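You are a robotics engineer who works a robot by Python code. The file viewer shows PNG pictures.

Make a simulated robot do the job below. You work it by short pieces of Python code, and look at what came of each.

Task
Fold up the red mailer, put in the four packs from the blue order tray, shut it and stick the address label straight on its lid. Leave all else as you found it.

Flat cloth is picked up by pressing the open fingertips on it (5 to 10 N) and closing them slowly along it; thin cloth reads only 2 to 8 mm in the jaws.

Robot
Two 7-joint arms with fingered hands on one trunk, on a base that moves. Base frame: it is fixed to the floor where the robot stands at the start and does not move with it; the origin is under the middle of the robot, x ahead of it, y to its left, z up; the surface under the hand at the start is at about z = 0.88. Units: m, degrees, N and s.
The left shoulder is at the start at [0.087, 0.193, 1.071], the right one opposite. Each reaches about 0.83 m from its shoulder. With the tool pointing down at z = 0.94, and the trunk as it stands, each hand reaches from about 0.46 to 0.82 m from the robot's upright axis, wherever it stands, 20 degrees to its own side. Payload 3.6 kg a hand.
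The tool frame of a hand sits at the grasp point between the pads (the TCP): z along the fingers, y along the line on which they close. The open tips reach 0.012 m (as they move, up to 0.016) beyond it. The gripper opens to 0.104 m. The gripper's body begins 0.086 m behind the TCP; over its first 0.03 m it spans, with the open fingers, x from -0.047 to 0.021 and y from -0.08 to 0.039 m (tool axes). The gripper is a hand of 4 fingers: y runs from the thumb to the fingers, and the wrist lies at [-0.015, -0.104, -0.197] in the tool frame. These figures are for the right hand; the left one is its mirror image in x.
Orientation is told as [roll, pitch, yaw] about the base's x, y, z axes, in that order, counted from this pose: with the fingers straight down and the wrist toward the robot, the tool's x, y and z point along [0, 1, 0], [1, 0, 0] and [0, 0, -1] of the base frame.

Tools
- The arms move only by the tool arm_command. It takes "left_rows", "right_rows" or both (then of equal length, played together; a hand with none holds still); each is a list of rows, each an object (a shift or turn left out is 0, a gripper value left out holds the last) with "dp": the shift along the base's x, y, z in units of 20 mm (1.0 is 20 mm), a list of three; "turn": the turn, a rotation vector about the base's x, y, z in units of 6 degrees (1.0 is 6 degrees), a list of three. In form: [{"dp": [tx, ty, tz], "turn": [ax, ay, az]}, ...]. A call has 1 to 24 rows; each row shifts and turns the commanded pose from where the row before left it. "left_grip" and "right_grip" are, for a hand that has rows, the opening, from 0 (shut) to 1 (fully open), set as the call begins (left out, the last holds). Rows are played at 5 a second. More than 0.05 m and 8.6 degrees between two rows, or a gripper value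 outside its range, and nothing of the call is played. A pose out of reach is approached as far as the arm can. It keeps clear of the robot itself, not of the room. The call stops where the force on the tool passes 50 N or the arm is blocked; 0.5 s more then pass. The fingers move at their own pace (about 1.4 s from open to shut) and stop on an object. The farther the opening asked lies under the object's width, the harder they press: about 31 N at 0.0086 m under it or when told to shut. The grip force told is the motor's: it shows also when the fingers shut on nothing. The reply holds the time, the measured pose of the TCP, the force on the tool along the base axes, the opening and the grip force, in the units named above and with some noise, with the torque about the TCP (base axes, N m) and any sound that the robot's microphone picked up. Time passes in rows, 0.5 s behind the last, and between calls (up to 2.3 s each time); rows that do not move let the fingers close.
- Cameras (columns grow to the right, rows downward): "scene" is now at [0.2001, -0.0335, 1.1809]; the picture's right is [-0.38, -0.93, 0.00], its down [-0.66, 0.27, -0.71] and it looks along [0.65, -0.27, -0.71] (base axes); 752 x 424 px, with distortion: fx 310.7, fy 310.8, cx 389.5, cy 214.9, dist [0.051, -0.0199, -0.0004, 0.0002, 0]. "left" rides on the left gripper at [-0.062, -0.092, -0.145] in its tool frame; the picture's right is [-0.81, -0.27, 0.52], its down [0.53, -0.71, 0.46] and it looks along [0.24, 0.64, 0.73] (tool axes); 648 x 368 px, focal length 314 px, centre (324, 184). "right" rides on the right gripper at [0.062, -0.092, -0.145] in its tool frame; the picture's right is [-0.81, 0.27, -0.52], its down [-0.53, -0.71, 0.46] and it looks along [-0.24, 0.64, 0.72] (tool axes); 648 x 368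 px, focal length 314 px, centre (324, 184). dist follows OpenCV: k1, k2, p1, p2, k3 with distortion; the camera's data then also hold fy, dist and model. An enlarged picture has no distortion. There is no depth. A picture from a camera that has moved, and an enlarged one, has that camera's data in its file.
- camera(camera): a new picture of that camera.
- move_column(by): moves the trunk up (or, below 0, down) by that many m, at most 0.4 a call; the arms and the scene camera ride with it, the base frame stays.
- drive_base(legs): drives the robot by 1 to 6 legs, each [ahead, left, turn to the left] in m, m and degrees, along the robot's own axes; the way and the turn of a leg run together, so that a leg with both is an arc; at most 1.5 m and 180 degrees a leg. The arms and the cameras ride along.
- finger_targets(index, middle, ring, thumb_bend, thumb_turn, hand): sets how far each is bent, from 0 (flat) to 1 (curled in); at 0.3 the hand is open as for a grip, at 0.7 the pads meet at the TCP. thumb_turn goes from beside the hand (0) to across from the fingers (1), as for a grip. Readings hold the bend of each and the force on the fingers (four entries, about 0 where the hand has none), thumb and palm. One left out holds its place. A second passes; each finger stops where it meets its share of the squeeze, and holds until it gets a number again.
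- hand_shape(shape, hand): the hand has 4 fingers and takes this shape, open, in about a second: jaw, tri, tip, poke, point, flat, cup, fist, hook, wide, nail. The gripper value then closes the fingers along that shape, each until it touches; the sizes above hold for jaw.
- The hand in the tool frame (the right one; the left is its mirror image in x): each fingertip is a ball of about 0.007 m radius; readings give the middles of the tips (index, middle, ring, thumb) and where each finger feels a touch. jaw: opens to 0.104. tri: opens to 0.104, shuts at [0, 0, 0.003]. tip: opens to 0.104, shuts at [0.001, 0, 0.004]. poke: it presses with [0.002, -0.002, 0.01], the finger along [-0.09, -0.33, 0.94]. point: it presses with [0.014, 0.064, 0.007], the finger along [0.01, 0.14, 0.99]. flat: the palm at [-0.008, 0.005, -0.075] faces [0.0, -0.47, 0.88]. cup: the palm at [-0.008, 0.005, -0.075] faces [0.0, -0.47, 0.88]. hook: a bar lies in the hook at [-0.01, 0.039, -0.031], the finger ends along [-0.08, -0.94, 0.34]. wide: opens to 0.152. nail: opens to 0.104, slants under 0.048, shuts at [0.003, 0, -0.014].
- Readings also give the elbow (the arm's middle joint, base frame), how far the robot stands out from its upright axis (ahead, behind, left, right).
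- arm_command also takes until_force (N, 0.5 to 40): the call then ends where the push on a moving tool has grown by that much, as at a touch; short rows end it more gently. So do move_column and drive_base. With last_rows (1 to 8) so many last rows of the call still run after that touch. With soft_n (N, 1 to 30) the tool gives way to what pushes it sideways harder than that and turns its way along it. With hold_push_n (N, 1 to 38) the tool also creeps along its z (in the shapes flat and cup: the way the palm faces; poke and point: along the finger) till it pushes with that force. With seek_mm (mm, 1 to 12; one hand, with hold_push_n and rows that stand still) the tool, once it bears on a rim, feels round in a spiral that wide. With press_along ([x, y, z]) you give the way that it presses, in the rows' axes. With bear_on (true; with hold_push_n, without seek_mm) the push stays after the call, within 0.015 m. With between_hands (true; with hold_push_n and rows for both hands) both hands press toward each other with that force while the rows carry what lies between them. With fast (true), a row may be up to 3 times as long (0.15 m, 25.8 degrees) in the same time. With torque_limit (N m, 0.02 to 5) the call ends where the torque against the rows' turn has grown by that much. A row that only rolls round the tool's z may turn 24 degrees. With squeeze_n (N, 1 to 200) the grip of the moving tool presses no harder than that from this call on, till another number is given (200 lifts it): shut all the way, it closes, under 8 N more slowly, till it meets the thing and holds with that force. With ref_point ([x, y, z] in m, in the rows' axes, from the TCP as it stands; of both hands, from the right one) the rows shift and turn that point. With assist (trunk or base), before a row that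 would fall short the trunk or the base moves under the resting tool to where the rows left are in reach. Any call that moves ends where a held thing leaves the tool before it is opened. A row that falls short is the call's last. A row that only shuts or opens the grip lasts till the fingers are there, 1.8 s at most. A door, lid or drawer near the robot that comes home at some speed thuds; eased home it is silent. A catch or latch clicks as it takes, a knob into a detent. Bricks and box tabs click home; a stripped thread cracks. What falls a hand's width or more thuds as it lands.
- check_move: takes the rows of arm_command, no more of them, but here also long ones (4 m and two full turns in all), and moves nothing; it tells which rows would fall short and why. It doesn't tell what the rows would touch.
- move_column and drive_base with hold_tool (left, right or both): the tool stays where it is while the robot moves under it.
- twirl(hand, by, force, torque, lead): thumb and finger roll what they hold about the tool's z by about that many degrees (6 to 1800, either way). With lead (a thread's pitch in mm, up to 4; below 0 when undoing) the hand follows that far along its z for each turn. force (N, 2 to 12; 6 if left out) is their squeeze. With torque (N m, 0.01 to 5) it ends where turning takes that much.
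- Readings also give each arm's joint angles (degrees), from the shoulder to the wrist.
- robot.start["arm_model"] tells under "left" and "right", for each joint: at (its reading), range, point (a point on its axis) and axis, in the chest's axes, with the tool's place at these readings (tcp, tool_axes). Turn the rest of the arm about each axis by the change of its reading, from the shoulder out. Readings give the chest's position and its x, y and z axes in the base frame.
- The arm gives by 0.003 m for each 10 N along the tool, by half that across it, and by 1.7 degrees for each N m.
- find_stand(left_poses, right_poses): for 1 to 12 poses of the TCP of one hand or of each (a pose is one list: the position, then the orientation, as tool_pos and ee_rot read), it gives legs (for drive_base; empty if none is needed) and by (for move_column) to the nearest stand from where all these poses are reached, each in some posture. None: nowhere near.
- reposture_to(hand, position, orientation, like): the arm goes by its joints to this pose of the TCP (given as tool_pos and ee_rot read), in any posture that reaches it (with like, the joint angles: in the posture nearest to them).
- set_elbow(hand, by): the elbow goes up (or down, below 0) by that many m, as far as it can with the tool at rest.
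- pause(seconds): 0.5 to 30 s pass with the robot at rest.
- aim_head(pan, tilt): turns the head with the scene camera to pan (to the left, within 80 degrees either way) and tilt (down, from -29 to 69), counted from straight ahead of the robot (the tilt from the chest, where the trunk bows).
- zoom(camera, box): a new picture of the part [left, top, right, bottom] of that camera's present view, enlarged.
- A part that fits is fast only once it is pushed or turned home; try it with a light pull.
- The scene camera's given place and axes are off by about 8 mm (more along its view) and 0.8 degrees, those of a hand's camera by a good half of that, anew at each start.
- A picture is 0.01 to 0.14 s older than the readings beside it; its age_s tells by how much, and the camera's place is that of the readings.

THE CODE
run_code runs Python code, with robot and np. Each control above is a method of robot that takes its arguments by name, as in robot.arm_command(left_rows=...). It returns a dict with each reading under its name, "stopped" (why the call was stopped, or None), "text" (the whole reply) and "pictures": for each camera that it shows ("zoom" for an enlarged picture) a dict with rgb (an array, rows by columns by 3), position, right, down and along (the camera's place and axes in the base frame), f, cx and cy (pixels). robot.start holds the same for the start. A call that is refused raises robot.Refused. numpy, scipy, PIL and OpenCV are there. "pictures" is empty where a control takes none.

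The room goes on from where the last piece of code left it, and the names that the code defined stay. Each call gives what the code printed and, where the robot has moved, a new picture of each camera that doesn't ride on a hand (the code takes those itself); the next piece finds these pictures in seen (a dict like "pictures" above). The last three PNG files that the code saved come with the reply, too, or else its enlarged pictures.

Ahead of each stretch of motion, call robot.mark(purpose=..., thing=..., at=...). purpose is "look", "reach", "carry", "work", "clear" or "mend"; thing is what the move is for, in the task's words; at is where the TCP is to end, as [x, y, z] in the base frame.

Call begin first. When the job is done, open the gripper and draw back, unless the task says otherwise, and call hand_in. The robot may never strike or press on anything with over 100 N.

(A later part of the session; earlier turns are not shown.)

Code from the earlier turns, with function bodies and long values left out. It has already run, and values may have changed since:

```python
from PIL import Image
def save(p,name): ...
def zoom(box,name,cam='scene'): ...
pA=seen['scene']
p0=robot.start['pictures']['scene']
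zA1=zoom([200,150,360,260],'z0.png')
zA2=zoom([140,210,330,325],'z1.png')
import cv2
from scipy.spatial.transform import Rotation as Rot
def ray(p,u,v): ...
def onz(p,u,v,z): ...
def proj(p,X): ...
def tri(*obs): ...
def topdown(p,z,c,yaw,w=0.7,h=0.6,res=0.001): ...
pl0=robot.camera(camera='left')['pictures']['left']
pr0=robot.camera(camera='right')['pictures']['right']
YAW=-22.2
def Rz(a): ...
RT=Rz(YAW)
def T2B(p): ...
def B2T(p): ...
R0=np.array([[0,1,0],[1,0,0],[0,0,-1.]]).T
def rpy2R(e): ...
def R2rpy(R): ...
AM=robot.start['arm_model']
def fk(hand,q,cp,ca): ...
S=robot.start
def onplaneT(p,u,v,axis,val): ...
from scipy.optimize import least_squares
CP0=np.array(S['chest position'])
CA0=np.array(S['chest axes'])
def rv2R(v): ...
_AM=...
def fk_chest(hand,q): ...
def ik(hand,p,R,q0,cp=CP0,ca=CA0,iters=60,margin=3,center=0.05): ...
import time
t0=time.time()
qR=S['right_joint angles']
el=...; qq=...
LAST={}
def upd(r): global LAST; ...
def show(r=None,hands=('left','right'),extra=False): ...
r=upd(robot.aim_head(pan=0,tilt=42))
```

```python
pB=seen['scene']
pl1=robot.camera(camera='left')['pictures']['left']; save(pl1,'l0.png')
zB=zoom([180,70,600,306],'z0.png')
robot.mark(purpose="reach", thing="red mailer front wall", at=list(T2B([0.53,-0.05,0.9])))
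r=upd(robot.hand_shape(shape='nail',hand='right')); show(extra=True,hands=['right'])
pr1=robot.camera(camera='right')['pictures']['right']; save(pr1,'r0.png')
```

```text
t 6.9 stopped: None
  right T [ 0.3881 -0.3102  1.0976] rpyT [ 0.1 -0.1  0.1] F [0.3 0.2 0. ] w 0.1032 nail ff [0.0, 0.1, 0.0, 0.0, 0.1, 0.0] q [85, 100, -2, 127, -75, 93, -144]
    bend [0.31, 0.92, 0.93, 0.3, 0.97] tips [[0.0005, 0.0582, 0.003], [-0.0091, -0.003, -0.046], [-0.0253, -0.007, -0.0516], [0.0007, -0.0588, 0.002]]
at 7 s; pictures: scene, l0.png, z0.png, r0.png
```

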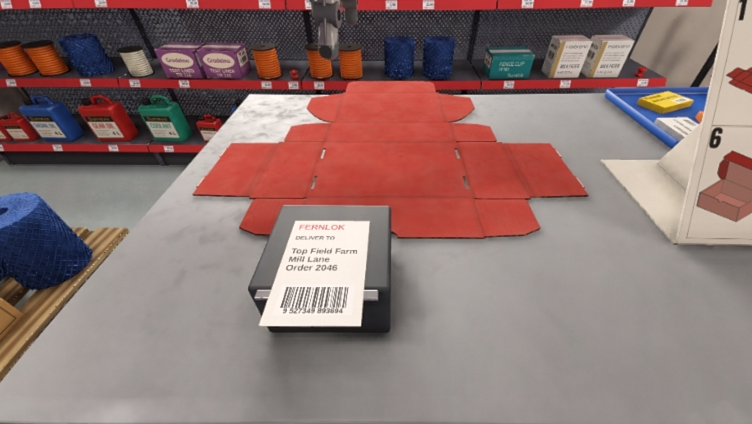

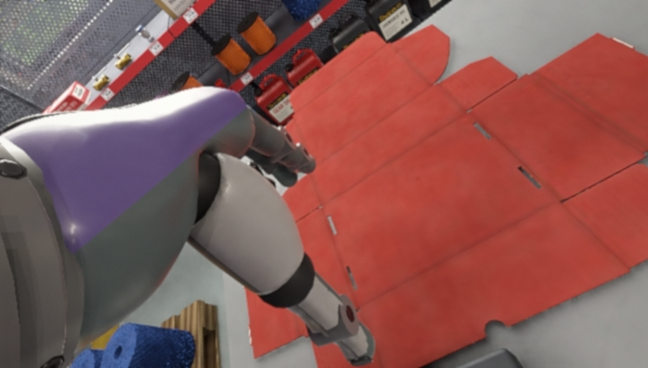

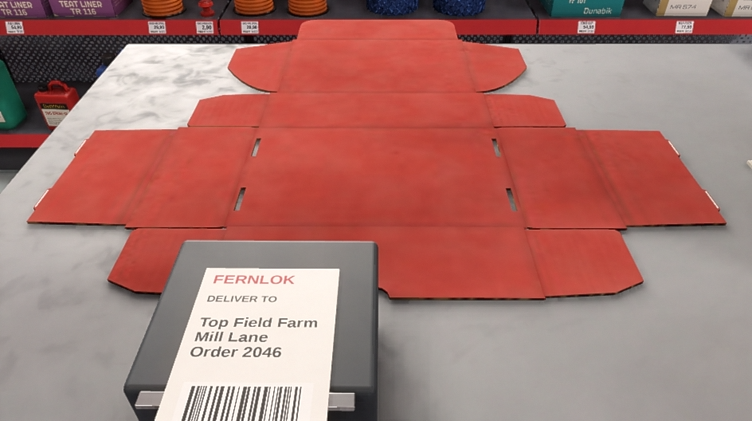

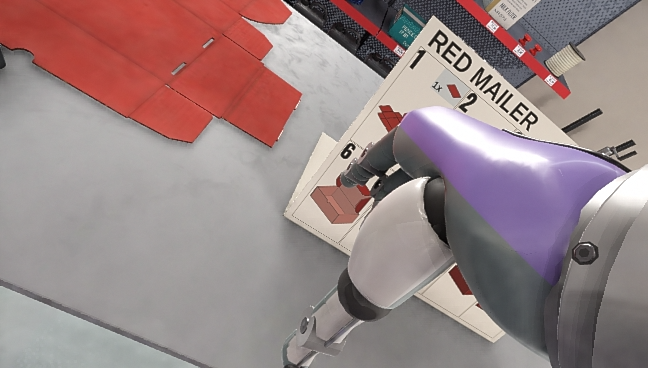

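```python
def brv(a,th):
    K=np.array([[0,-a[2],a[1]],[a[2],0,-a[0]],[-a[1],a[0],0]])
    return np.eye(3)+np.sin(th)[:,None,None]*K+(1-np.cos(th))[:,None,None]*(K@K)
def bfk(hand,Q):
    P,A,at,tcp,TA,rg=_AM[hand]; n=len(Q); R=np.tile(np.eye(3),(n,1,1)); t=np.zeros((n,3)); pts=np.zeros((n,7,3)); axs=np.zeros((n,7,3))
    for i in range(7):
        pts[:,i]=R@P[i]+t; axs[:,i]=R@A[i]
        Ri=brv(A[i],np.radians(Q[:,i]-at[i])); t=np.einsum('nij,nj->ni',R,P[i]-Ri@P[i])+t; R=R@Ri
    return R@tcp+t,R@TA,pts,axs
def bik(hand,p,R,cp,C,n=120,iters=40,Q=None,seed=0):
    rg=_AM[hand][5]; lo=rg[:,0]+2; hi=rg[:,1]-2
    pc=C.T@(p-cp); Rc=C.T@R
    if Q is None: Q=np.random.default_rng(seed).uniform(lo,hi,(n,7))
    for it in range(iters):
        pp,RR,pts,axs=bfk(hand,Q)
        e=np.hstack([pc-pp,0.25*Rot.from_matrix(Rc@RR.transpose(0,2,1)).as_rotvec()])
        J=np.concatenate([np.cross(axs,pp[:,None]-pts),0.25*axs],2).transpose(0,2,1)
        act=np.ones_like(Q)
        for k in range(2):
            Ja=J*act[:,None,:]
            dq=np.einsum('nji,nj->ni',Ja,np.linalg.solve(Ja@Ja.transpose(0,2,1)+3e-4*np.eye(6),e[...,None])[...,0])
            act=act*~(((Q<=lo+1e-6)&(dq<0))|((Q>=hi-1e-6)&(dq>0)))
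        dq*=np.minimum(1,0.5/(np.abs(dq).max(1)+1e-9))[:,None]
        Q=np.clip(Q+np.degrees(dq),lo,hi)
    pp,RR,pts,axs=bfk(hand,Q)
    ep=np.linalg.norm(pc-pp,axis=1); er=np.degrees(np.linalg.norm(Rot.from_matrix(Rc@RR.transpose(0,2,1)).as_rotvec(),axis=1))
    ok=(ep<0.002)&(er<1)
    pts=pts@C.T+cp
    mar=np.minimum(Q-rg[:,0],rg[:,1]-Q).min(1)
    return Q[ok],mar[ok],pts[ok]
def chestT(r=None):
    r=r or LAST
    return B2T(r['chest position']), RT.T@np.array(r['chest axes']).T
def ori(yaw,pitch=0,roll=0):
    # yaw about vertical, then pitch about the hand's own side axis, roll about its own forward axis (T frame)
    return Rot.from_euler('xyz',[roll,pitch,yaw],degrees=True).as_matrix()@R0
C0=CA0.T
for yaw in (-45,-20,0,30,60,90,120):
  for pitch in (15,0,-20,-40):
    s=''
    for x in (0.4,0.5,0.6,0.7):
        Q,m,pts=bik('right',np.array([x,-0.14,0.90]),ori(yaw,pitch),CP0,C0,n=80,iters=30)
        g=pts[:,3,2]>1.0
        if g.any():
            i=np.argmax(np.where(g,m,-1)); s+=' | %2.0f %-34s'%(m[i],' '.join('%d'%a for a in Q[i]))
        else: s+=' | %-37s'%'--'
    print('%4d %3d'%(yaw,pitch),s)
```

```text
-45  15  |  9 153 44 -110 135 88 -90 132         | 22 142 40 -102 113 -97 93 -64         | 27 140 30 -105 86 82 -87 100          | 33 135 13 -106 46 85 -82 77          
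 -45   0  |  3 166 28 -124 140 -95 86 -32         | 20 149 33 -113 120 -105 95 -51        | 25 144 27 -113 96 -107 88 -67         | 32 138 15 -112 63 -106 81 -85        
 -45 -20  | --                                    | 12 157 17 -128 125 -110 97 -32        | 14 154 13 -132 103 -113 87 -47        | 27 138 13 -117 75 54 -87 110         
 -45 -40  |  4 161 -11 -133 140 -93 107 4         |  7 156 0 -137 124 -112 108 -16        | 11 148 6 -135 104 54 -104 143         | 13 140 4 -133 78 47 -92 127          
 -20  15  |  6 155 49 -112 137 83 -82 106         | 27 142 45 -103 115 79 -84 90          | 28 142 34 -107 89 83 -76 75           | 37 132 18 -97 51 81 -77 54           
 -20   0  | --                                    | 17 141 45 -103 127 -117 89 -77        | 33 136 38 -100 103 61 -82 88          | 37 133 26 -100 73 64 -73 72          
 -20 -20  | --                                    |  6 162 28 -134 137 -132 84 -45        | 27 138 37 -110 116 38 -86 106         | 37 133 29 -106 90 39 -74 94          
 -20 -40  | --                                    |  3 156 13 -143 141 34 -106 154        | 16 144 27 -131 121 21 -96 129         | 30 120 31 -100 98 7 -85 101          
   0  15  |  6 160 52 -118 138 82 -71 84          | 28 133 48 -92 115 77 -83 68           | 34 129 38 -88 89 76 -80 52            | 38 126 20 -84 51 76 -77 31           
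   0   0  | --                                    | 15 146 51 -109 128 -117 72 -96        | 39 130 44 -93 105 -118 72 -114        | 42 118 30 -74 75 56 -73 44           
   0 -20  | --                                    |  2 -8 144 31 142 28 -63 127           | 24 140 47 -113 120 33 -65 92          | 49 116 39 -82 94 34 -62 66           
   0 -40  | --                                    | --                                    | 17 121 51 -104 127 -1 -74 99          | 40 121 43 -102 103 2 -59 98          
  30  15  |  8 155 57 -113 135 86 -65 48          | 31 133 51 -93 112 85 -73 33           | 39 125 38 -83 85 84 -76 17            | 33 137 17 -113 43 116 -64 -8         
  30   0  | --                                    | 19 138 60 -101 124 -106 57 -138       | 40 130 49 -93 99 79 -56 25            | 47 113 30 -63 67 71 -68 2            
  30 -20  | --                                    |  8 157 66 -132 135 -144 34 -109       | 31 125 59 -95 113 -125 36 -138        | 47 123 46 -92 85 73 -31 19           
  30 -40  | --                                    |  5 -27 107 37 139 155 35 -68          | 26 131 64 -115 118 -15 -24 105        | 51 103 51 -76 93 34 -14 44           
  60  15  | 14 155 58 -115 130 99 -59 8           | 28 142 49 -104 107 102 -64 -4         | 28 141 35 -110 77 114 -62 -23         | 11 127 -6 82 13 116 86 113           
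  60   0  |  8 161 69 -125 136 96 -44 3           | 30 120 60 -80 113 95 -59 -7           | 51 119 46 -77 86 99 -63 -22           | 39 130 25 -99 45 125 -62 -47         
  60 -20  |  4 148 86 -119 139 98 -28 -14         | 25 140 70 -113 118 116 -26 -30        | 51 110 56 -74 93 112 -43 -35          | 49 121 38 -88 58 -46 48 122          
  60 -40  |  7 -20 84 36 137 151 -15 -81          | 26 135 75 -119 118 6 17 72            | 50 99 60 -71 94 -33 29 107            | 59 107 42 -75 61 -28 43 99           
  90  15  | 19 143 57 -103 124 110 -66 -26        | 34 123 46 -80 99 104 -81 -36          | 37 133 31 -97 67 116 -78 -56          | --                                   
  90   0  | 20 135 67 -97 124 117 -59 -39         | 42 116 53 -74 99 113 -73 -46          | 40 126 37 -88 67 123 -75 -63          | --                                   
  90 -20  | 23 118 75 -87 120 135 -52 -63         | 47 105 59 -67 96 -50 65 116           | 44 121 42 -88 63 -36 71 100           | --                                   
  90 -40  | 29 94 78 -72 114 -20 52 89            | 32 130 60 -114 90 -1 58 75            | 41 122 42 -105 56 -1 74 78            | --                                   
 120  15  | 25 130 53 -88 119 114 -80 -54         | 28 128 42 -87 93 113 -87 -68          | 30 139 24 -112 57 132 -84 -92         | --                                   
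 120   0  | 31 120 57 -79 112 124 -81 -65         | 29 126 44 -87 85 -52 86 101           | 24 137 20 -122 42 -24 91 74           | --                                   
 120 -20  | 38 123 60 -92 103 -34 77 94           | 30 137 41 -117 73 -17 84 76           | --                                    | --                                   
 120 -40  | 34 129 57 -113 93 -9 81 72            | 18 124 39 -110 59 -5 97 70            | --                                    | --
at 7 s; pictures: none, as the robot has not moved
```

```python
for yaw in (20,0,-30,-60,-90):
  for pitch in (0,-20):
    s=''
    for x in (0.5,0.6,0.7):
        Q,m,pts=bik('left',np.array([x,0.12,0.90]),ori(yaw,pitch),CP0,C0,n=80,iters=30)
        g=(pts[:,3,2]>1.0)&(Q[:,5]<0)
        if g.any():
            i=np.argmax(np.where(g,m,-1)); s+=' | %2.0f %-34s'%(m[i],' '.join('%d'%a for a in Q[i]))
        else: s+=' | %-37s'%'--'
    print('%4d %3d'%(yaw,pitch),s)
cp,C=chestT()
Q,m,pts=bik('right',np.array([0.545,-0.07,0.95]),ori(10,0),cp,C,n=200)
g=(Q[:,5]<0)&(Q[:,4]>0)
for q,mm,pt in sorted(zip(Q[g].tolist(),m[g],pts[g].tolist()),key=lambda a:a[0][2])[::3]: print(np.round(q).astype(int),round(mm),np.round(pt[3],2))
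i=np.argmax(np.where(g,m,-1)); qt=Q[i]
q0=np.array(LAST['right_joint angles'])
Qs=q0+np.linspace(0,1,11)[:,None]*(qt-q0)
pp,RR,pts,_=bfk('right',Qs)
for a,b in zip(pp@C.T+cp,pts@C.T+cp): print(a.round(3),b[3].round(2),b[6].round(2))
```

```text
  20   0  | 18 147 40 -109 126 65 -85 107         | 31 135 35 -99 102 60 -83 89           | 37 132 23 -99 72 63 -74 73           
  20 -20  |  8 149 32 -120 136 45 -96 126         | 26 137 34 -109 115 38 -88 107         | 37 132 27 -106 89 39 -75 95          
   0   0  | 16 153 45 -117 128 63 -68 88          | 38 125 41 -86 104 58 -77 65           | 42 120 28 -78 74 57 -72 47           
   0 -20  |  3 149 47 -122 141 31 -78 107         | 24 139 44 -112 119 33 -67 93          | 50 116 37 -82 94 33 -64 67           
 -30   0  | 19 135 57 -97 124 71 -59 43           | 39 131 46 -94 99 78 -55 28            | 47 114 29 -65 67 70 -67 4            
 -30 -20  |  8 150 64 -124 136 34 -38 71          | 31 101 55 -65 113 52 -49 33           | 47 122 44 -91 86 69 -32 23           
 -60   0  | 30 119 57 -78 114 92 -60 -4           | 34 135 44 -102 87 112 -51 -23         | 39 130 24 -100 46 125 -60 -45        
 -60 -20  | 24 142 67 -115 119 111 -24 -23        | 50 111 54 -75 94 109 -42 -32          | 34 120 36 -86 59 129 -47 -54         
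 -90   0  | 42 115 50 -73 100 111 -73 -43         | 41 126 36 -89 68 123 -73 -61          | --                                   
 -90 -20  | 37 103 56 -65 97 127 -64 -60          | 31 114 40 -75 65 133 -73 -73          | --                                   
[ 168   40 -126  123   77  -56   76] 2 [ 0.32 -0.35  1.23]
[ 163   43 -119  123   76  -60   75] 7 [ 0.32 -0.36  1.21]
[ 155   45 -110  123   74  -67   73] 15 [ 0.33 -0.37  1.18]
[130  47 -81 123  67 -84  67] 21 [ 0.36 -0.37  1.1 ]
[112  43 -60 123  60 -97  60] 18 [ 0.37 -0.36  1.03]
[ 101   36  -46  123   53 -107   54] 8 [ 0.37 -0.33  0.98]
[ 100   35  -44  123   52 -108   53] 7 [ 0.38 -0.33  0.98]
[  99   34  -43  123   51 -109   52] 6 [ 0.38 -0.32  0.97]
[  97   33  -41  123   50 -110   51] 5 [ 0.38 -0.32  0.97]
[  96   31  -39  123   49 -112   49] 3 [ 0.38 -0.31  0.96]
[ -4 145  44 123  80 -47  79] 2 [ 0.31 -0.33  1.27]
[ -4 145  44 123  80 -47  79] 2 [ 0.31 -0.33  1.27]
[ -4 145  44 123  80 -47  79] 2 [ 0.31 -0.33  1.27]
[ -4 145  44 123  80 -47  79] 2 [ 0.31 -0.33  1.27]
[ -4 145  44 123  80 -47  79] 2 [ 0.31 -0.33  1.27]
[ -8 142  49 123  79 -51  77] 5 [ 0.31 -0.34  1.25]
[-11 140  53 123  78 -54  77] 7 [ 0.32 -0.35  1.24]
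[-39 133  86 123  70 -76  70] 14 [ 0.35 -0.37  1.14]
[ 0.388 -0.31   1.097] [ 0.1  -0.47  1.13] [ 0.32 -0.33  1.25]
[ 0.402 -0.207  1.113] [ 0.12 -0.48  1.1 ] [ 0.34 -0.31  1.23]
[ 0.403 -0.131  1.172] [ 0.15 -0.48  1.09] [ 0.36 -0.28  1.23]
[ 0.414 -0.098  1.245] [ 0.18 -0.47  1.08] [ 0.38 -0.26  1.23]
[ 0.452 -0.095  1.299] [ 0.21 -0.47  1.07] [ 0.4  -0.24  1.23]
[ 0.512 -0.097  1.31 ] [ 0.24 -0.46  1.07] [ 0.43 -0.22  1.23]
[ 0.574 -0.087  1.272] [ 0.26 -0.44  1.08] [ 0.45 -0.19  1.22]
[ 0.614 -0.064  1.198] [ 0.29 -0.43  1.09] [ 0.47 -0.16  1.19]
[ 0.619 -0.045  1.106] [ 0.31 -0.41  1.11] [ 0.48 -0.13  1.17]
[ 0.593 -0.044  1.017] [ 0.33 -0.39  1.13] [ 0.49 -0.11  1.13]
[ 0.545 -0.07   0.95 ] [ 0.34 -0.37  1.16] [ 0.48 -0.1   1.1 ]
at 7 s; pictures: none, as the robot has not moved
```

```python
from scipy.spatial.transform import Slerp
def pose(h,r=None):
    r=r or LAST
    return B2T(r[h+'_tool_pos']), RT.T@rpy2R(r[h+'_ee_rot'])
def ang(Ra,Rb): return np.degrees(np.linalg.norm(Rot.from_matrix(Rb@Ra.T).as_rotvec()))
def dense(wps,smooth=0):
    # wps: list of (p,R); returns dense samples with cost parameter
    P=[];Rs=[]
    for (pa,Ra),(pb,Rb) in zip(wps[:-1],wps[1:]):
        n=max(2,int(max(np.linalg.norm(np.array(pb)-pa)/0.001,ang(Ra,Rb)/0.2)))
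        ts=np.arange(n)/n; rv=Rot.from_matrix(Rb@Ra.T).as_rotvec()
        P.append(np.array(pa)+ts[:,None]*(np.array(pb)-pa)); Rs.append(Rot.from_rotvec(ts[:,None]*rv).as_matrix()@Ra)
    P=np.vstack(P+[np.array(wps[-1][0])[None]]); Rs=np.concatenate(Rs+[wps[-1][1][None]])
    if smooth:
        k=int(smooth/0.001); n=len(P); P2=P.copy()
        for i in range(n):
            w=min(k,i,n-1-i); P2[i]=P[i-w:i+w+1].mean(0)
        P=P2
    return P,Rs
def sample(wps,step=0.03,astep=7,n=None,smooth=0,ease=True):
    P,Rs=dense(wps,smooth)
    dp=np.linalg.norm(np.diff(P,axis=0),axis=1); da=np.degrees(np.linalg.norm(Rot.from_matrix(Rs[1:]@Rs[:-1].transpose(0,2,1)).as_rotvec(),axis=1))
    c=np.r_[0,np.cumsum(np.maximum(dp/step,da/astep)+1e-9)]
    need=int(np.ceil(c[-1]+(1.0 if ease and c[-1]>2 else 0)-1e-6)); need=max(need,1)
    if n is None: n=need
    w=np.ones(n)
    if ease and n>=4: w[0]=0.55; w[-1]=0.45
    t=np.cumsum(w)/w.sum()*c[-1]
    out=[]
    for ti in t:
        i=min(np.searchsorted(c,ti),len(c)-1); i0=max(i-1,0); f=0 if i==i0 else np.clip((ti-c[i0])/(c[i]-c[i0]),0,1)
        out.append((P[i0]*(1-f)+P[i]*f,Rs[i]))
    out[-1]=(P[-1],Rs[-1])
    return out
def torows(start,poses):
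    rows=[];p,R=start
    for p2,R2 in poses:
        rows.append({'dp':(T2B(np.array(p2)-p)/0.02).round(5).tolist(),'turn':(T2B(Rot.from_matrix(R2@R.T).as_rotvec(degrees=True))/6).round(5).tolist()}); p,R=np.array(p2),R2
    return rows
def plan(left=None,right=None,step=0.03,astep=7,smooth=0,ease=True,n=None,start=None):
    W={h:[(start or {}).get(h,pose(h))]+[(np.array(p,float),R) for p,R in w] for h,w in (('left',left),('right',right)) if w}
    if n is None: n=max(len(sample(w,step,astep,smooth=smooth,ease=ease)) for w in W.values())
    return {h+'_rows':torows(w[0],sample(w,step,astep,n,smooth,ease)) for h,w in W.items()}
def go(left=None,right=None,step=0.03,astep=7,smooth=0,ease=True,n=None,check=False,still=0,quiet=False,start=None,**kw):
    rows=plan(left,right,step,astep,smooth,ease,n,start)
    for k in rows: rows[k]+=[{'dp':[0,0,0]}]*still
    N=len(next(iter(rows.values())))
    if check:
        print(N,'rows:',robot.check_move(**{k:v[:24] for k,v in rows.items()})['text']); return
    for i in range(0,N,24):
        r=upd(robot.arm_command(**{k:v[i:i+24] for k,v in rows.items()},**kw))
        if r['stopped']: break
    if not quiet:
        show(r,hands=[k[:-5] for k in rows]); extra_text(r)
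    return r
def extra_text(r):
    for l in r['text'].split('\n'):
        if l.split(':')[0] not in S: print('  >',l)
def mark(purpose,thing,pT): robot.mark(purpose=purpose,thing=thing,at=[float(a) for a in T2B(pT)])
def cam(c,name=None):
    p=robot.camera(camera=c)['pictures'][c]
    if name: save(p,name)
    return p
def grid_td(p,z,u0,u1,v0,v1,res=0.0005,g=0.02):
    im=topdown(p,z,T2B([(u0+u1)/2,(v0+v1)/2,0])[:2],YAW,w=v1-v0,h=u1-u0,res=res).copy()
    for u in np.arange(np.ceil(u0/g)*g,u1,g):
        i=int(round((u1-u)/res)); cv2.line(im,(0,i),(8,i),(255,255,0),1); cv2.putText(im,'%.2f'%u,(9,i+4),0,0.35,(255,255,0),1)
        for v in np.arange(np.ceil(v0/g)*g,v1,g): cv2.circle(im,(int(round((v1-v)/res)),i),1,(255,255,0),-1)
    for v in np.arange(np.ceil(v0/g)*g,v1,g*2):
        j=int(round((v1-v)/res)); cv2.putText(im,'%.2f'%v,(j-14,12),0,0.35,(255,255,0),1)
    return im
Image.fromarray(grid_td(pl1,0.883,0.5,1.0,-0.32,0.36)).save('t0.png')
Image.fromarray(grid_td(zB,0.883,0.5,1.0,-0.32,0.36)).save('t1.png')
Image.fromarray(grid_td(pr1,0.883,0.5,1.0,-0.32,0.36)).save('t2.png')
```

```text
at 7 s; pictures: t0.png, t1.png, t2.png
```

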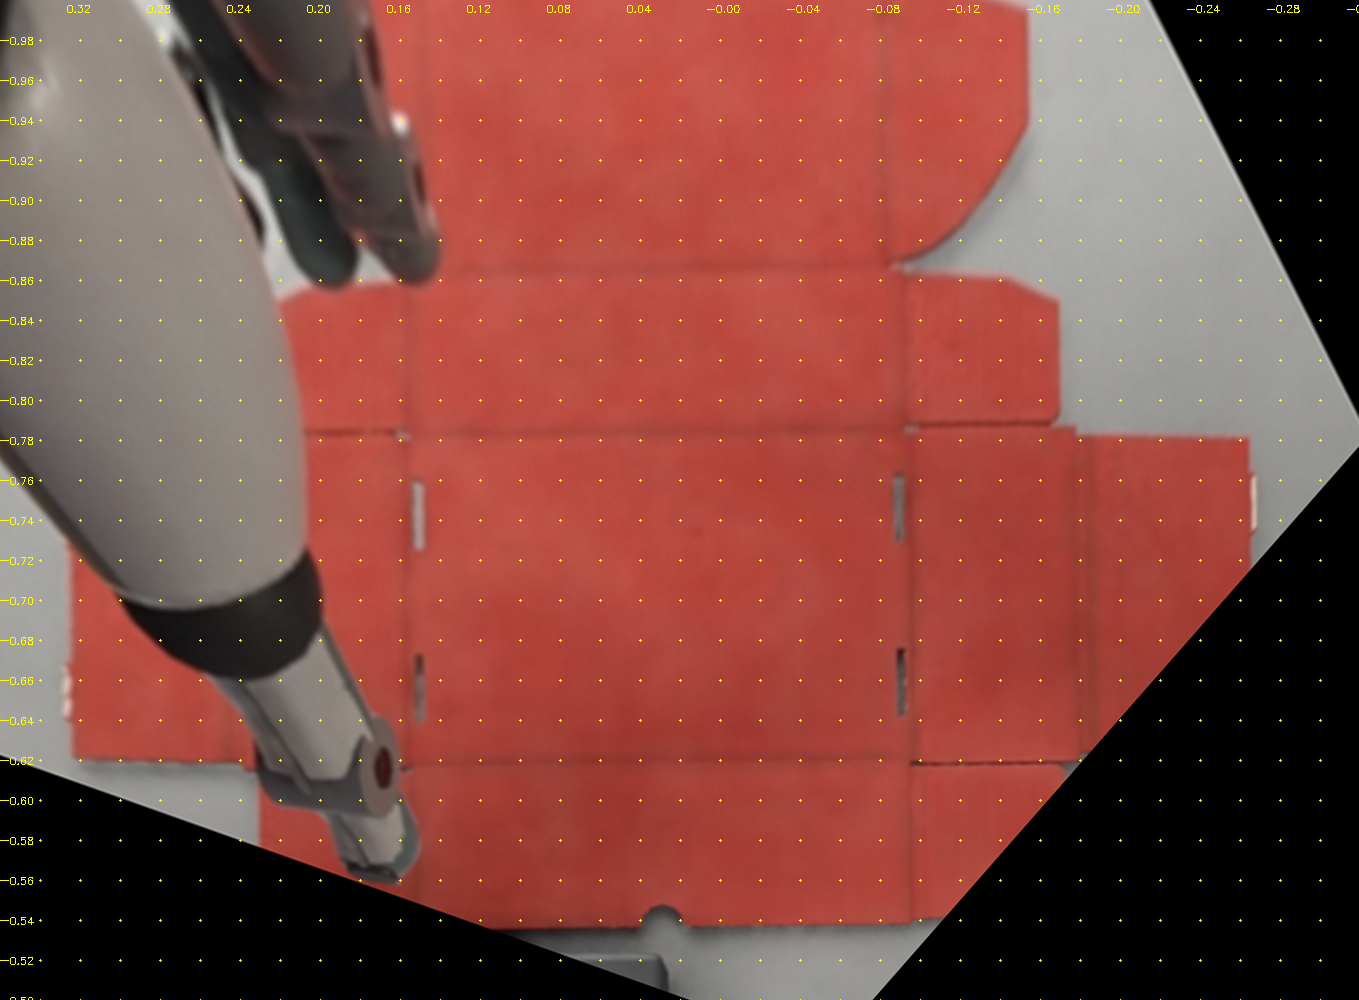

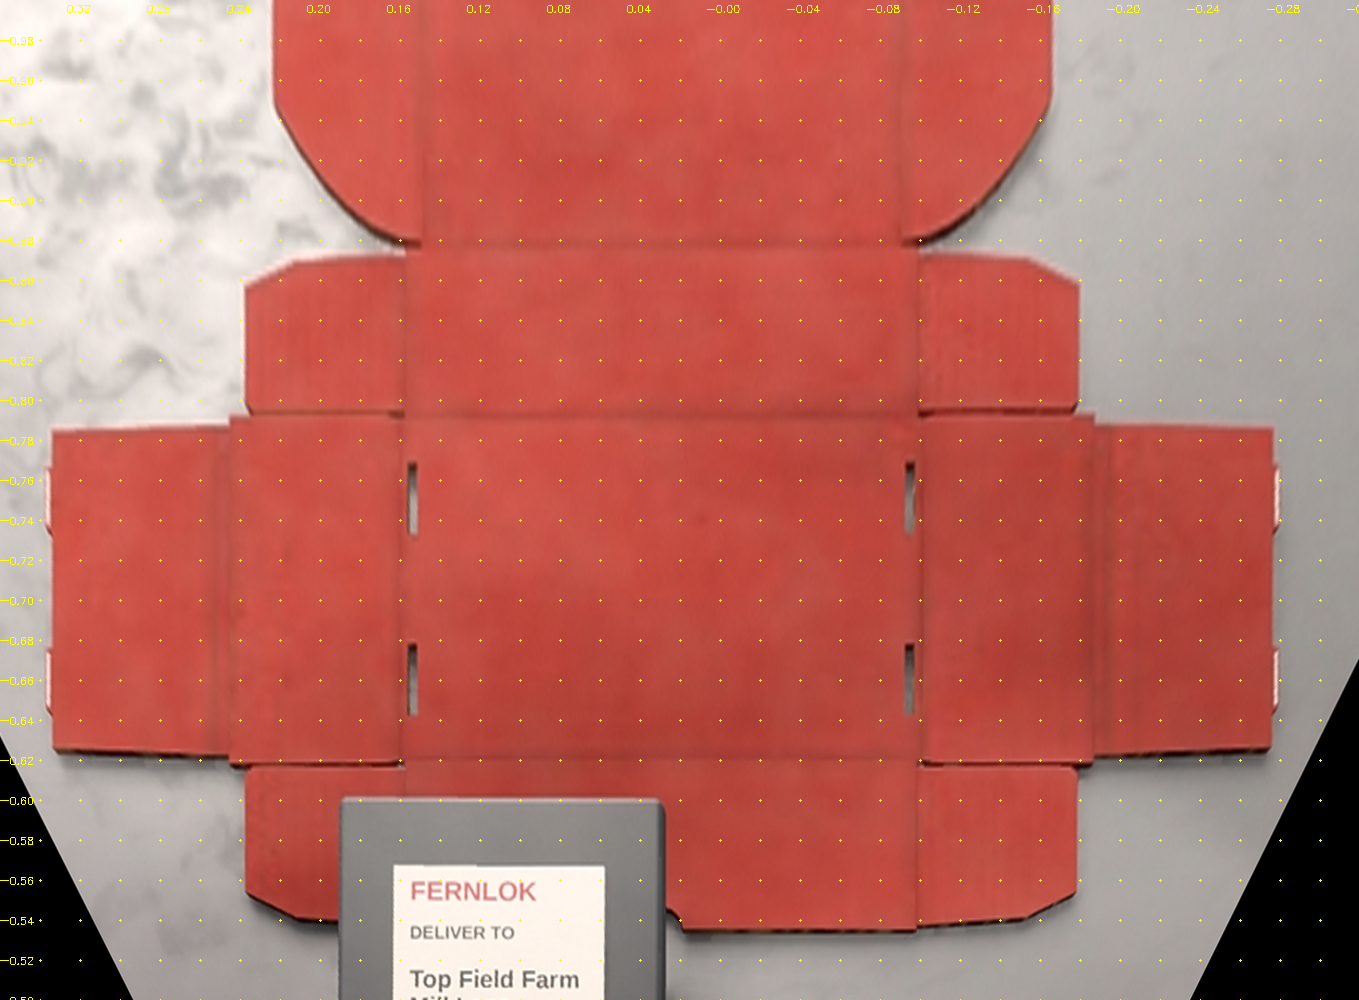

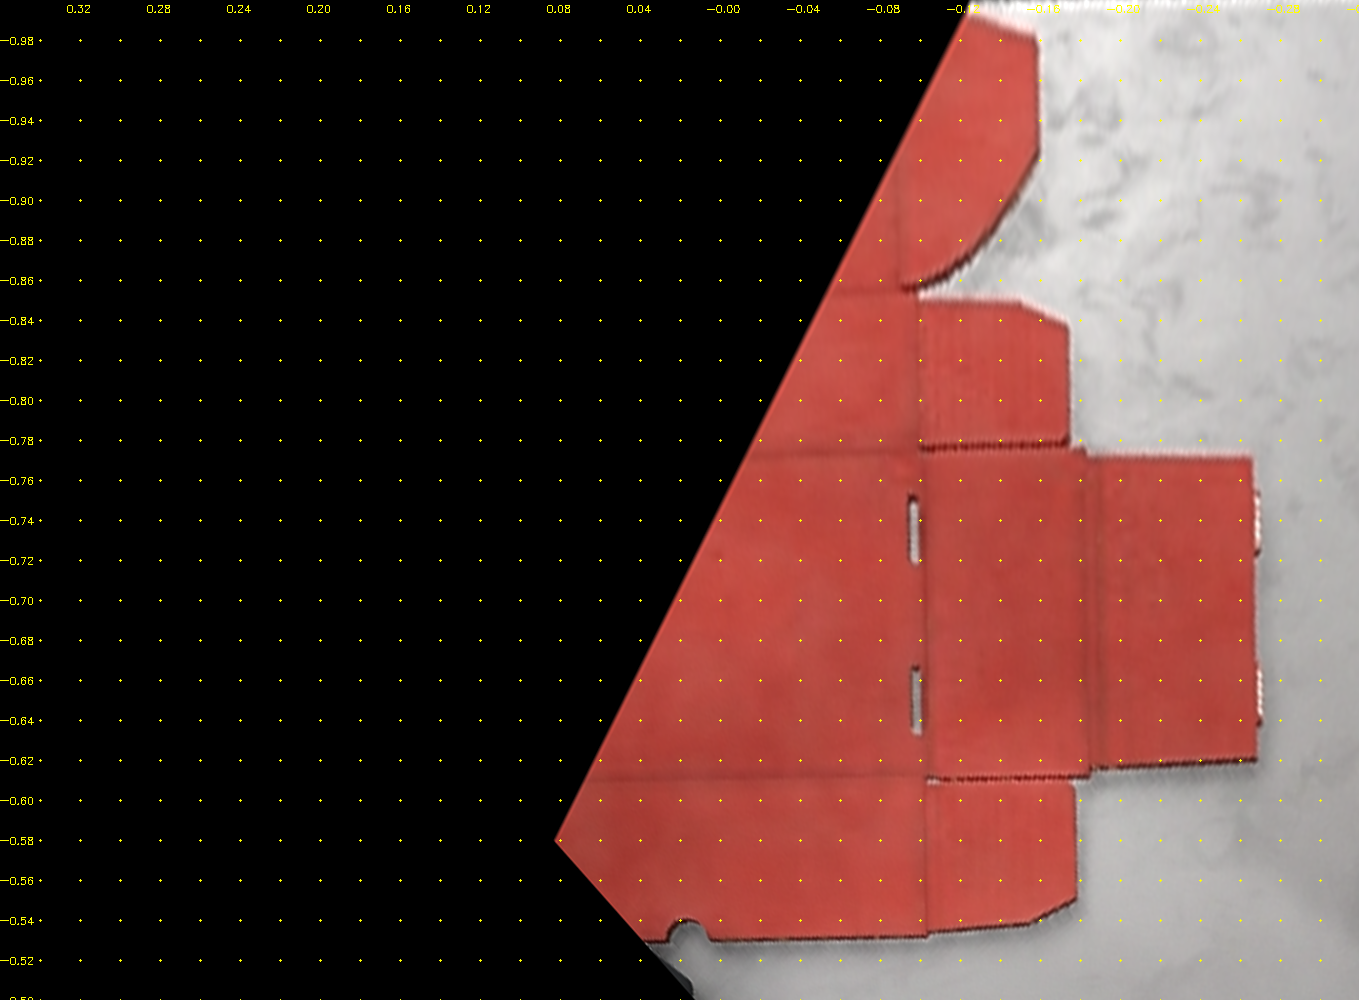

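```python
VIEWS=[]  # (camera, picture)
mark("reach","red mailer floor panel, to hold it down",[0.71,0.11,0.885])
r=upd(robot.hand_shape(shape='nail',hand='left'))
go(left=[([0.71,0.11,0.93],ori(-25,0))],check=True)
r=go(left=[([0.71,0.11,0.93],ori(-25,0))],left_grip=0.35); show(extra=True,hands=['left'])
pl2=cam('left','l0.png'); pC=cam('scene')
uv=proj(pC,np.array(r['left_tool_pos']))[0]; print(uv)
zC=zoom([int(uv[0]-62),int(uv[1]-50),int(uv[0]+62),int(uv[1]+20)],'z0.png')
zl2=zoom([240,140,420,300],'z1.png','left')
```

```text
9 rows: every row is in reach
left fingertips at the last pose, as now bent (base frame): [[0.738, -0.21, 0.926], [0.704, -0.158, 0.975], [0.712, -0.144, 0.979], [0.659, -0.123, 0.927]]
t 10.0 stopped: None
  left T [0.7118 0.1091 0.9308] rpyT [  0.1   0.  -24.9] F [ 0.6 -0.1  0. ] w 0.0373 nail ff [0.1, 0.0, 0.1, 0.1, 0.0, 0.0] q [118, 28, -68, 76, 67, -72, 21]
  * left joints allow a turn about the tool's z of [60.0, -100.0]
  > left joints allow a turn about the tool's z of: [60.0, -100.0]
t 10.0 stopped: None
  left T [0.7118 0.1091 0.9308] rpyT [  0.1   0.  -24.9] F [ 0.6 -0.1  0. ] w 0.0373 nail ff [0.1, 0.0, 0.1, 0.1, 0.0, 0.0] q [118, 28, -68, 76, 67, -72, 21]
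    bend [0.67, 0.93, 0.95, 0.46, 1.0] tips [[-0.0021, 0.0257, -0.0144], [0.0086, -0.0037, -0.0471], [0.0254, -0.0066, -0.0556], [-0.0017, -0.0259, -0.0148]]
  * left joints allow a turn about the tool's z of [60.0, -100.0]
[341.83492772 141.05649286]
at 10 s; pictures: scene, l0.png, z0.png, z1.png
```

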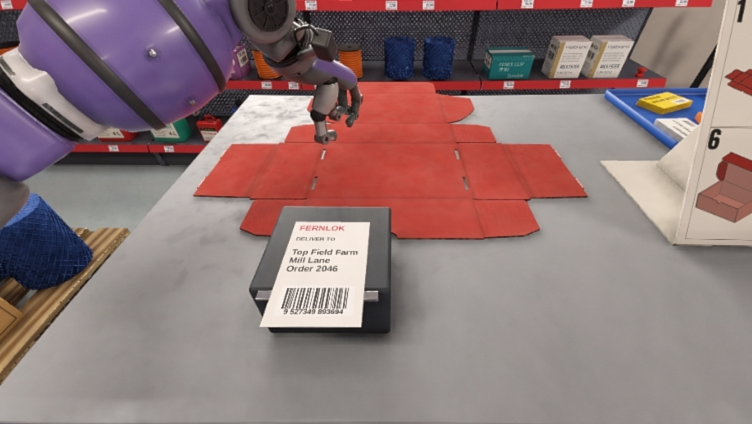

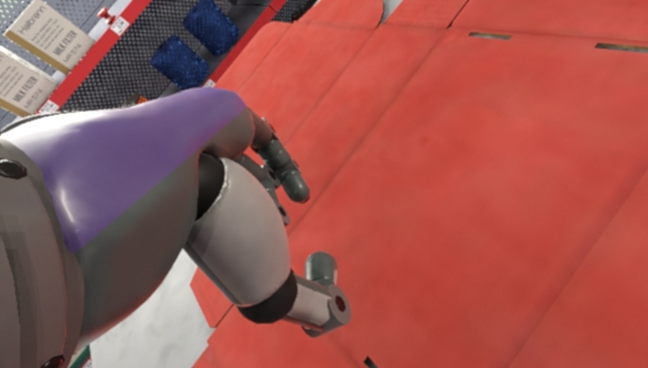

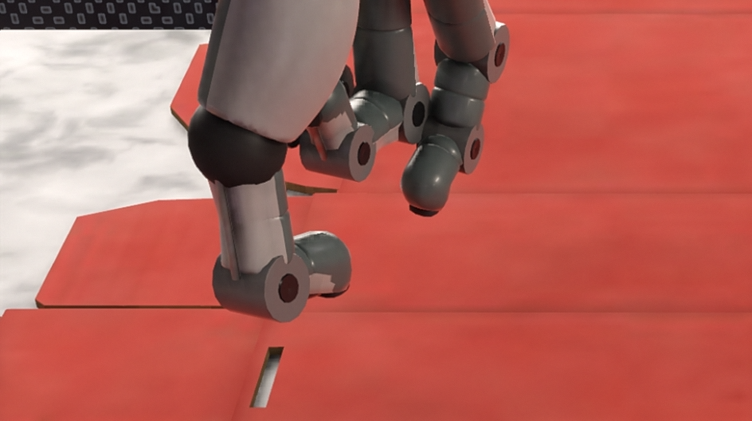

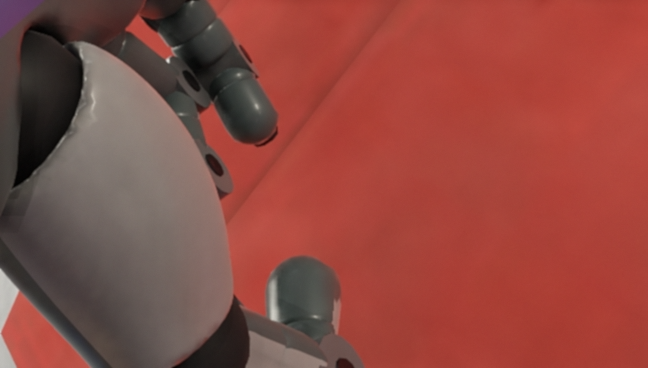

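```python
rC=LAST
r=go(left=[([0.71,0.11,0.895],ori(-25,0))],step=0.02,quiet=True)
r=go(left=[([0.71,0.11,0.868],ori(-25,0))],step=0.003,ease=False,until_force=3)
show(extra=True,hands=['left'])
pl3=cam('left','l0.png'); pD=cam('scene'); rD=LAST
uv=proj(pD,np.array(r['left_tool_pos']))[0]; print(uv)
zD=zoom([int(uv[0]-62),int(uv[1]-50),int(uv[0]+62),int(uv[1]+20)],'z0.png')
```

```text
t 13.0 stopped: stopped in row 8 (left hand): the force on the tool changed by as much as was asked; the commanded pose now lies on the row's line, as far along as the tool got
  left T [0.7093 0.1087 0.8768] rpyT [  0.    0.  -24.9] F [0.4 0.6 2.5] w 0.0373 nail ff [1.9, 0.0, 0.1, 0.0, 0.0, 0.1] q [112, 30, -69, 79, 63, -67, 22]
  * left_touch [[-0.0046, 0.0225, -0.0069], None, None, None]
  * left joints allow a turn about the tool's z of [60.0, -110.0]
  * stopped in row 8 (left hand) the force on the tool changed by as much as was asked; the commanded pose now lies on the row's line, as far along as the tool got
  > left_touch: [[-0.0046, 0.0225, -0.0069], -, -, -]
  > left joints allow a turn about the tool's z of: [60.0, -110.0]
  > stopped in row 8 (left hand): the force on the tool changed by as much as was asked; the commanded pose now lies on the row's line, as far along as the tool got
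t 13.0 stopped: stopped in row 8 (left hand): the force on the tool changed by as much as was asked; the commanded pose now lies on the row's line, as far along as the tool got
  left T [0.7093 0.1087 0.8768] rpyT [  0.    0.  -24.9] F [0.4 0.6 2.5] w 0.0373 nail ff [1.9, 0.0, 0.1, 0.0, 0.0, 0.1] q [112, 30, -69, 79, 63, -67, 22]
    bend [0.67, 0.93, 0.95, 0.45, 1.0] tips [[-0.0019, 0.0263, -0.0138], [0.0086, -0.0037, -0.0471], [0.0254, -0.0066, -0.0556], [-0.0022, -0.028, -0.0154]]
  * left_touch [[-0.0046, 0.0225, -0.0069], None, None, None]
  * left joints allow a turn about the tool's z of [60.0, -110.0]
  * stopped in row 8 (left hand) the force on the tool changed by as much as was asked; the commanded pose now lies on the row's line, as far along as the tool got
[345.16827735 169.29433003]
at 13 s; pictures: scene, l0.png, z0.png
```

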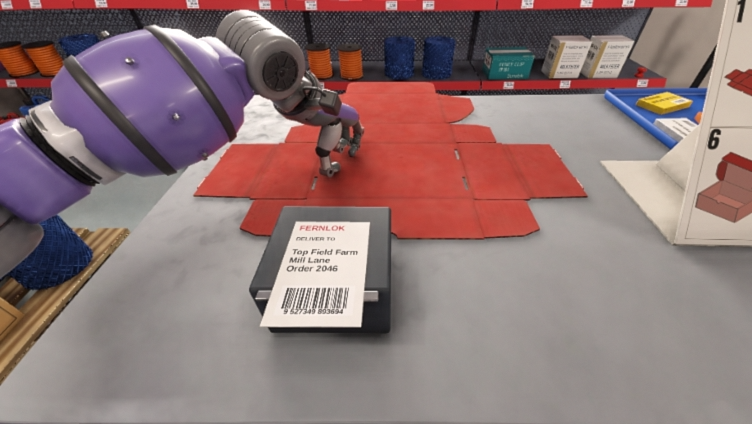

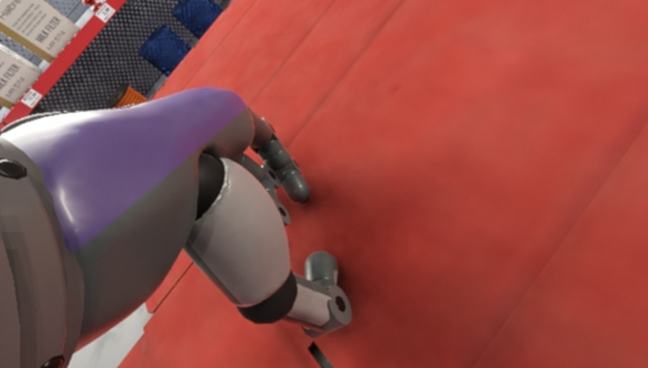

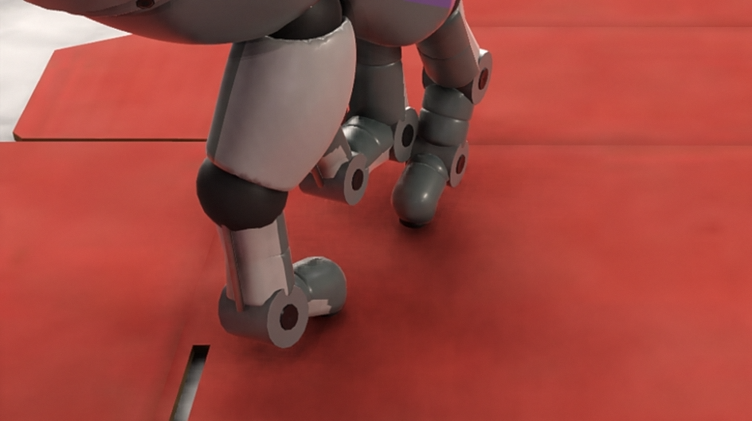

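```python
ZERO={'dp':[0,0,0]}
def bear(h,n=7,rows=3,**kw):
    r=upd(robot.arm_command(**{h+'_rows':[ZERO]*rows},hold_push_n=n,bear_on=True,**kw)); show(r,hands=[h],extra=True); return r
def repose(h,p,R,like=None):
    kw=dict(hand=h,position=[float(a) for a in T2B(p)],orientation=[float(a) for a in R2rpy(RT@R)])
    if like is not None: kw['like']=[float(a) for a in like]
    r=upd(robot.reposture_to(**kw)); show(r); return r
mark("work","red mailer floor panel, hold it down",[0.71,0.11,0.876])
bear('left',7)
mark("reach","red mailer front wall",[0.545,-0.065,0.93])
try:
    repose('right',[0.545,-0.065,0.93],ori(10,0),like=[140,48,-92,124,70,-74,70])
except robot.Refused as e: print('refused',e)
```

```text
t 13.7 stopped: None
  left T [0.7095 0.1085 0.8764] rpyT [ -0.   -0.4 -24.7] F [2.1 0.2 5.8] w 0.037 nail ff [5.7, 0.1, 0.0, 0.1, 0.1, 0.1] q [112, 30, -69, 79, 63, -67, 22]
    bend [0.67, 0.93, 0.95, 0.45, 1.0] tips [[-0.002, 0.025, -0.0138], [0.0086, -0.0037, -0.0471], [0.0254, -0.0066, -0.0556], [-0.0022, -0.028, -0.0154]]
  * left_mean force [1.09, -0.48, 4.33]
  * left_still pressing with 7
  * left_touch [[-0.0045, 0.0222, -0.0066], None, None, None]
  * right_mean force [-0.18, -0.16, -0.13]
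  * left joints allow a turn about the tool's z of [60.0, -110.0]
t 18.8 stopped: None
  left T [0.7094 0.1082 0.8773] rpyT [ -0.1  -0.6 -24.7] F [0.2 0.7 7.4] w 0.0369 nail ff [7.5, 0.1, 0.0, 0.1, 0.0, 0.0] q [111, 30, -70, 79, 62, -66, 23]
  right T [ 0.5448 -0.0655  0.9297] rpyT [0.  0.2 9.8] F [ 0.2  0.3 -0.1] w 0.1042 nail ff [0.0, 0.1, 0.0, 0.0, 0.0, 0.0] q [133, 47, -90, 124, 64, -78, 71]
  * left_still pressing with 7
  * left_touch [[-0.0053, 0.022, -0.0061], None, None, None]
at 19 s; pictures: scene
```

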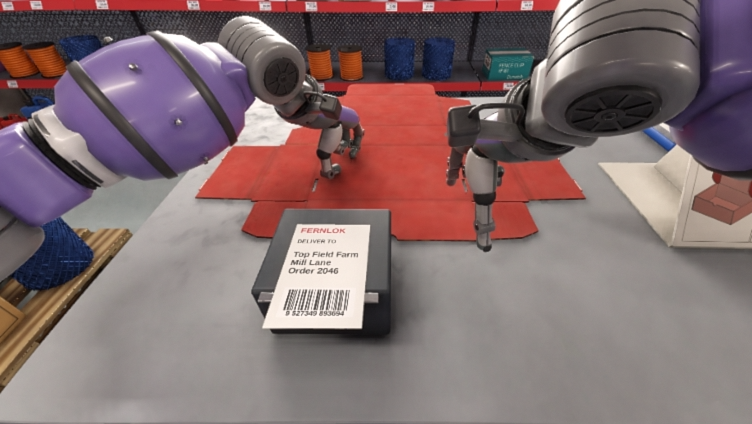

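```python
pE=seen['scene']; rE=LAST
pr2=cam('right','r0.png')
from scipy.ndimage import map_coordinates, gaussian_filter
CAL={c:np.zeros(6) for c in ('scene','left','right')}
def fix(p,c,cal=None):
    if p.get('fixed'): return p
    x=(cal if cal is not None else CAL[c]); A=np.array([p['right'],p['down'],p['along']],float).T
    U,_,Vt=np.linalg.svd(A); A=U@Vt
    A2=A@rv2R(x[:3]); q=dict(p); q['position']=np.array(p['position'])+A@x[3:]; q['right'],q['down'],q['along']=A2.T; q['fixed']=True
    return q
D0=dict(y1=0.299,x2a=0.0815,x2b=0.079,y3=0.204,x4=0.167,x5=0.162,y6=0.19,x7=0.41,y8=0.115,s1=0.119,s2=0.124,s3=0.027,s4=0.061)
def edges(d):
    E=[]
    for s in (1,-1):
        E+=[((-0.022,s*d['y1']),(0.022,s*d['y1']),(0,s)),((-0.076,s*d['y1']),(-0.066,s*d['y1']),(0,s)),((0.066,s*d['y1']),(0.076,s*d['y1']),(0,s))]
        for t in (1,-1):
            E+=[((t*d['x2a'],s*0.23),(t*d['x2b'],s*0.292),(t,0)),((t*0.097,s*d['y3']),(t*0.142,s*d['y3']),(0,s))]
        E+=[((-d['x4'],s*0.02),(-d['x4'],s*0.118),(-1,0)),((0.25,s*d['y6']),(0.295,s*d['y6']),(0,s)),((d['x7'],s*0.01),(d['x7'],s*0.085),(1,0)),((0.35,s*d['y8']),(0.385,s*d['y8']),(0,s))]
    return E
def redness(p):
    if '_red' not in p:
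        a=p['rgb'].astype(float); p['_red']=gaussian_filter(a[...,0]-0.5*(a[...,1]+a[...,2]),0.6)
    return p['_red']
def blankpts(bp,XY,z=0.883):
    c,s=np.cos(bp[2]),np.sin(bp[2]); XY=np.array(XY)
    return np.c_[bp[0]+c*XY[:,0]-s*XY[:,1],bp[1]+s*XY[:,0]+c*XY[:,1],np.full(len(XY),z)]@RT.T
def epts(d,n=6):
    P=[];N=[]
    for a,b,nn in edges(d):
        for t in np.linspace(0,1,n): P.append(np.array(a)*(1-t)+np.array(b)*t); N.append(nn)
    return np.array(P),np.array(N,float)
def measure(p,c,bp,d,rng):
    q=fix(p,c); P,N=epts(d); red=redness(p); H,W=red.shape; out=[]
    ss=np.linspace(-rng,rng,61)
    for i in range(len(P)):
        uv=proj(q,blankpts(bp,P[i]+ss[:,None]*N[i]))
        if (uv<2).any() or (uv[:,0]>W-3).any() or (uv[:,1]>H-3).any(): continue
        v=map_coordinates(red,[uv[:,1],uv[:,0]],order=1); a=v[:6].mean(); b=v[-6:].mean()
        if a<70 or b>25 or v[:6].std()>6: continue
        k=np.where((v[:-1]>=(a+b)/2)&(v[1:]<(a+b)/2))[0]
        if len(k)!=1: continue
        k=k[0]; f=(v[k]-(a+b)/2)/(v[k]-v[k+1]); m=uv[k]*(1-f)+uv[k+1]*f
        t=proj(q,blankpts(bp,[P[i],P[i]+0.002*np.array([N[i][1],-N[i][0]])])); t=t[1]-t[0]; t/=np.linalg.norm(t)
        out.append((i,m,np.array([-t[1],t[0]])))
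    return out
VIEWS=[('scene',p0),('scene',pA),('scene',zA1),('scene',zA2),('scene',zB),('scene',pE),('left',pl0),('left',pl1),('left',pl2),('right',pr0),('right',pr1),('right',pr2)]
def tipB(r,h,i): return np.array(r[h+'_tool_pos'])+rpy2R(r[h+'_ee_rot'])@np.array(r[h+'_fingertips'][i])
TIPS=[('scene',zC,tipB(rC,'left',0),(426,181)),('scene',zD,tipB(rD,'left',0),(414,201)),('scene',zD,tipB(rD,'left',3),(317,285)),('left',zl2,tipB(rC,'left',0),(252,119))]
bp=np.array([0.703,0.029,0.003]); d=dict(D0); keys=[k for k in D0 if not k.startswith('s') and k!='x5']
def solve(rng):
    global bp,d
    M=[measure(p,c,bp,d,rng) for c,p in VIEWS]
    def res(x):
        cal={c:x[6*i:6*i+6] for i,c in enumerate(CAL)}; b=x[18:21]; dd=dict(d); dd.update(zip(keys,x[21:])); P,N=epts(dd); X=blankpts(b,P); R=[]
        for (c,p),m in zip(VIEWS,M):
            if not m: continue
            uv=proj(fix(p,c,cal[c]),X[[a[0] for a in m]]); R.append(((uv-np.array([a[1] for a in m]))*np.array([a[2] for a in m])).sum(1)/p['f']*314/0.6)
        for c,p,Xb,uv in TIPS: R.append((proj(fix(p,c,cal[c]),Xb)[0]-uv)/p['f']*314/0.8)
        for c in cal:
            k=1 if c=='scene' else 0.6; R.append(cal[c][:3]/np.radians(0.7*k)); R.append(cal[c][3:]/(0.007*k))
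        return np.concatenate(R)
    s=least_squares(res,np.r_[np.concatenate(list(CAL.values())),bp,[d[k] for k in keys]],loss='soft_l1',x_scale=0.01)
    for i,c in enumerate(CAL): CAL[c]=s.x[6*i:6*i+6]
    bp=s.x[18:21]; d.update(zip(keys,s.x[21:])); print([len(m) for m in M],'rms',np.sqrt(np.mean(s.fun**2)).round(2),'tips',s.fun[-18-2*len(TIPS):-18].round(1))
for rng in (0.02,0.014,0.01,0.008,0.008): solve(rng)
for c in CAL: print(c,np.degrees(CAL[c][:3]).round(2),(CAL[c][3:]*1000).round(1))
print(bp,{k:round(d[k],4) for k in keys})
Image.fromarray(grid_td(fix(zB,'scene'),0.883,0.5,1.14,-0.32,0.36)).save('t1.png')
```

```text
[98, 52, 47, 12, 104, 73, 52, 61, 11, 35, 46, 21] rms 2.19 tips [ 0.   0.6  1.3 -1.1  0.5  0.  -0.  -4.5]
[111, 62, 47, 12, 110, 68, 52, 60, 11, 45, 51, 30] rms 0.84 tips [ 0.2  0.2  1.5 -1.5  0.6 -0.4 -0.5 -4.5]
[110, 58, 46, 12, 110, 68, 51, 62, 11, 40, 51, 31] rms 0.64 tips [ 0.2  0.3  1.5 -1.4  0.6 -0.3 -0.2 -3.9]
[102, 50, 46, 12, 110, 69, 51, 63, 11, 39, 51, 31] rms 0.62 tips [ 0.2  0.2  1.5 -1.5  0.6 -0.3 -0.2 -4.1]
[101, 48, 46, 12, 110, 69, 51, 63, 11, 39, 50, 31] rms 0.63 tips [ 0.2  0.2  1.5 -1.5  0.6 -0.3 -0.2 -4.1]
scene [-0.29 -0.39 -0.17] [ 3.   1.9 12.9]
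left [0.16 0.25 0.37] [ 0.6  6.  -0.4]
right [-0.52 -0.31  0.6 ] [-2.1 -5.3 -8.8]
[0.69433593 0.03045566 0.00453313] {'y1': np.float64(0.2927), 'x2a': np.float64(0.0782), 'x2b': np.float64(0.0758), 'y3': np.float64(0.1998), 'x4': np.float64(0.1627), 'y6': np.float64(0.1859), 'x7': np.float64(0.3984), 'y8': np.float64(0.1099)}
at 19 s; pictures: r0.png, t1.png
```

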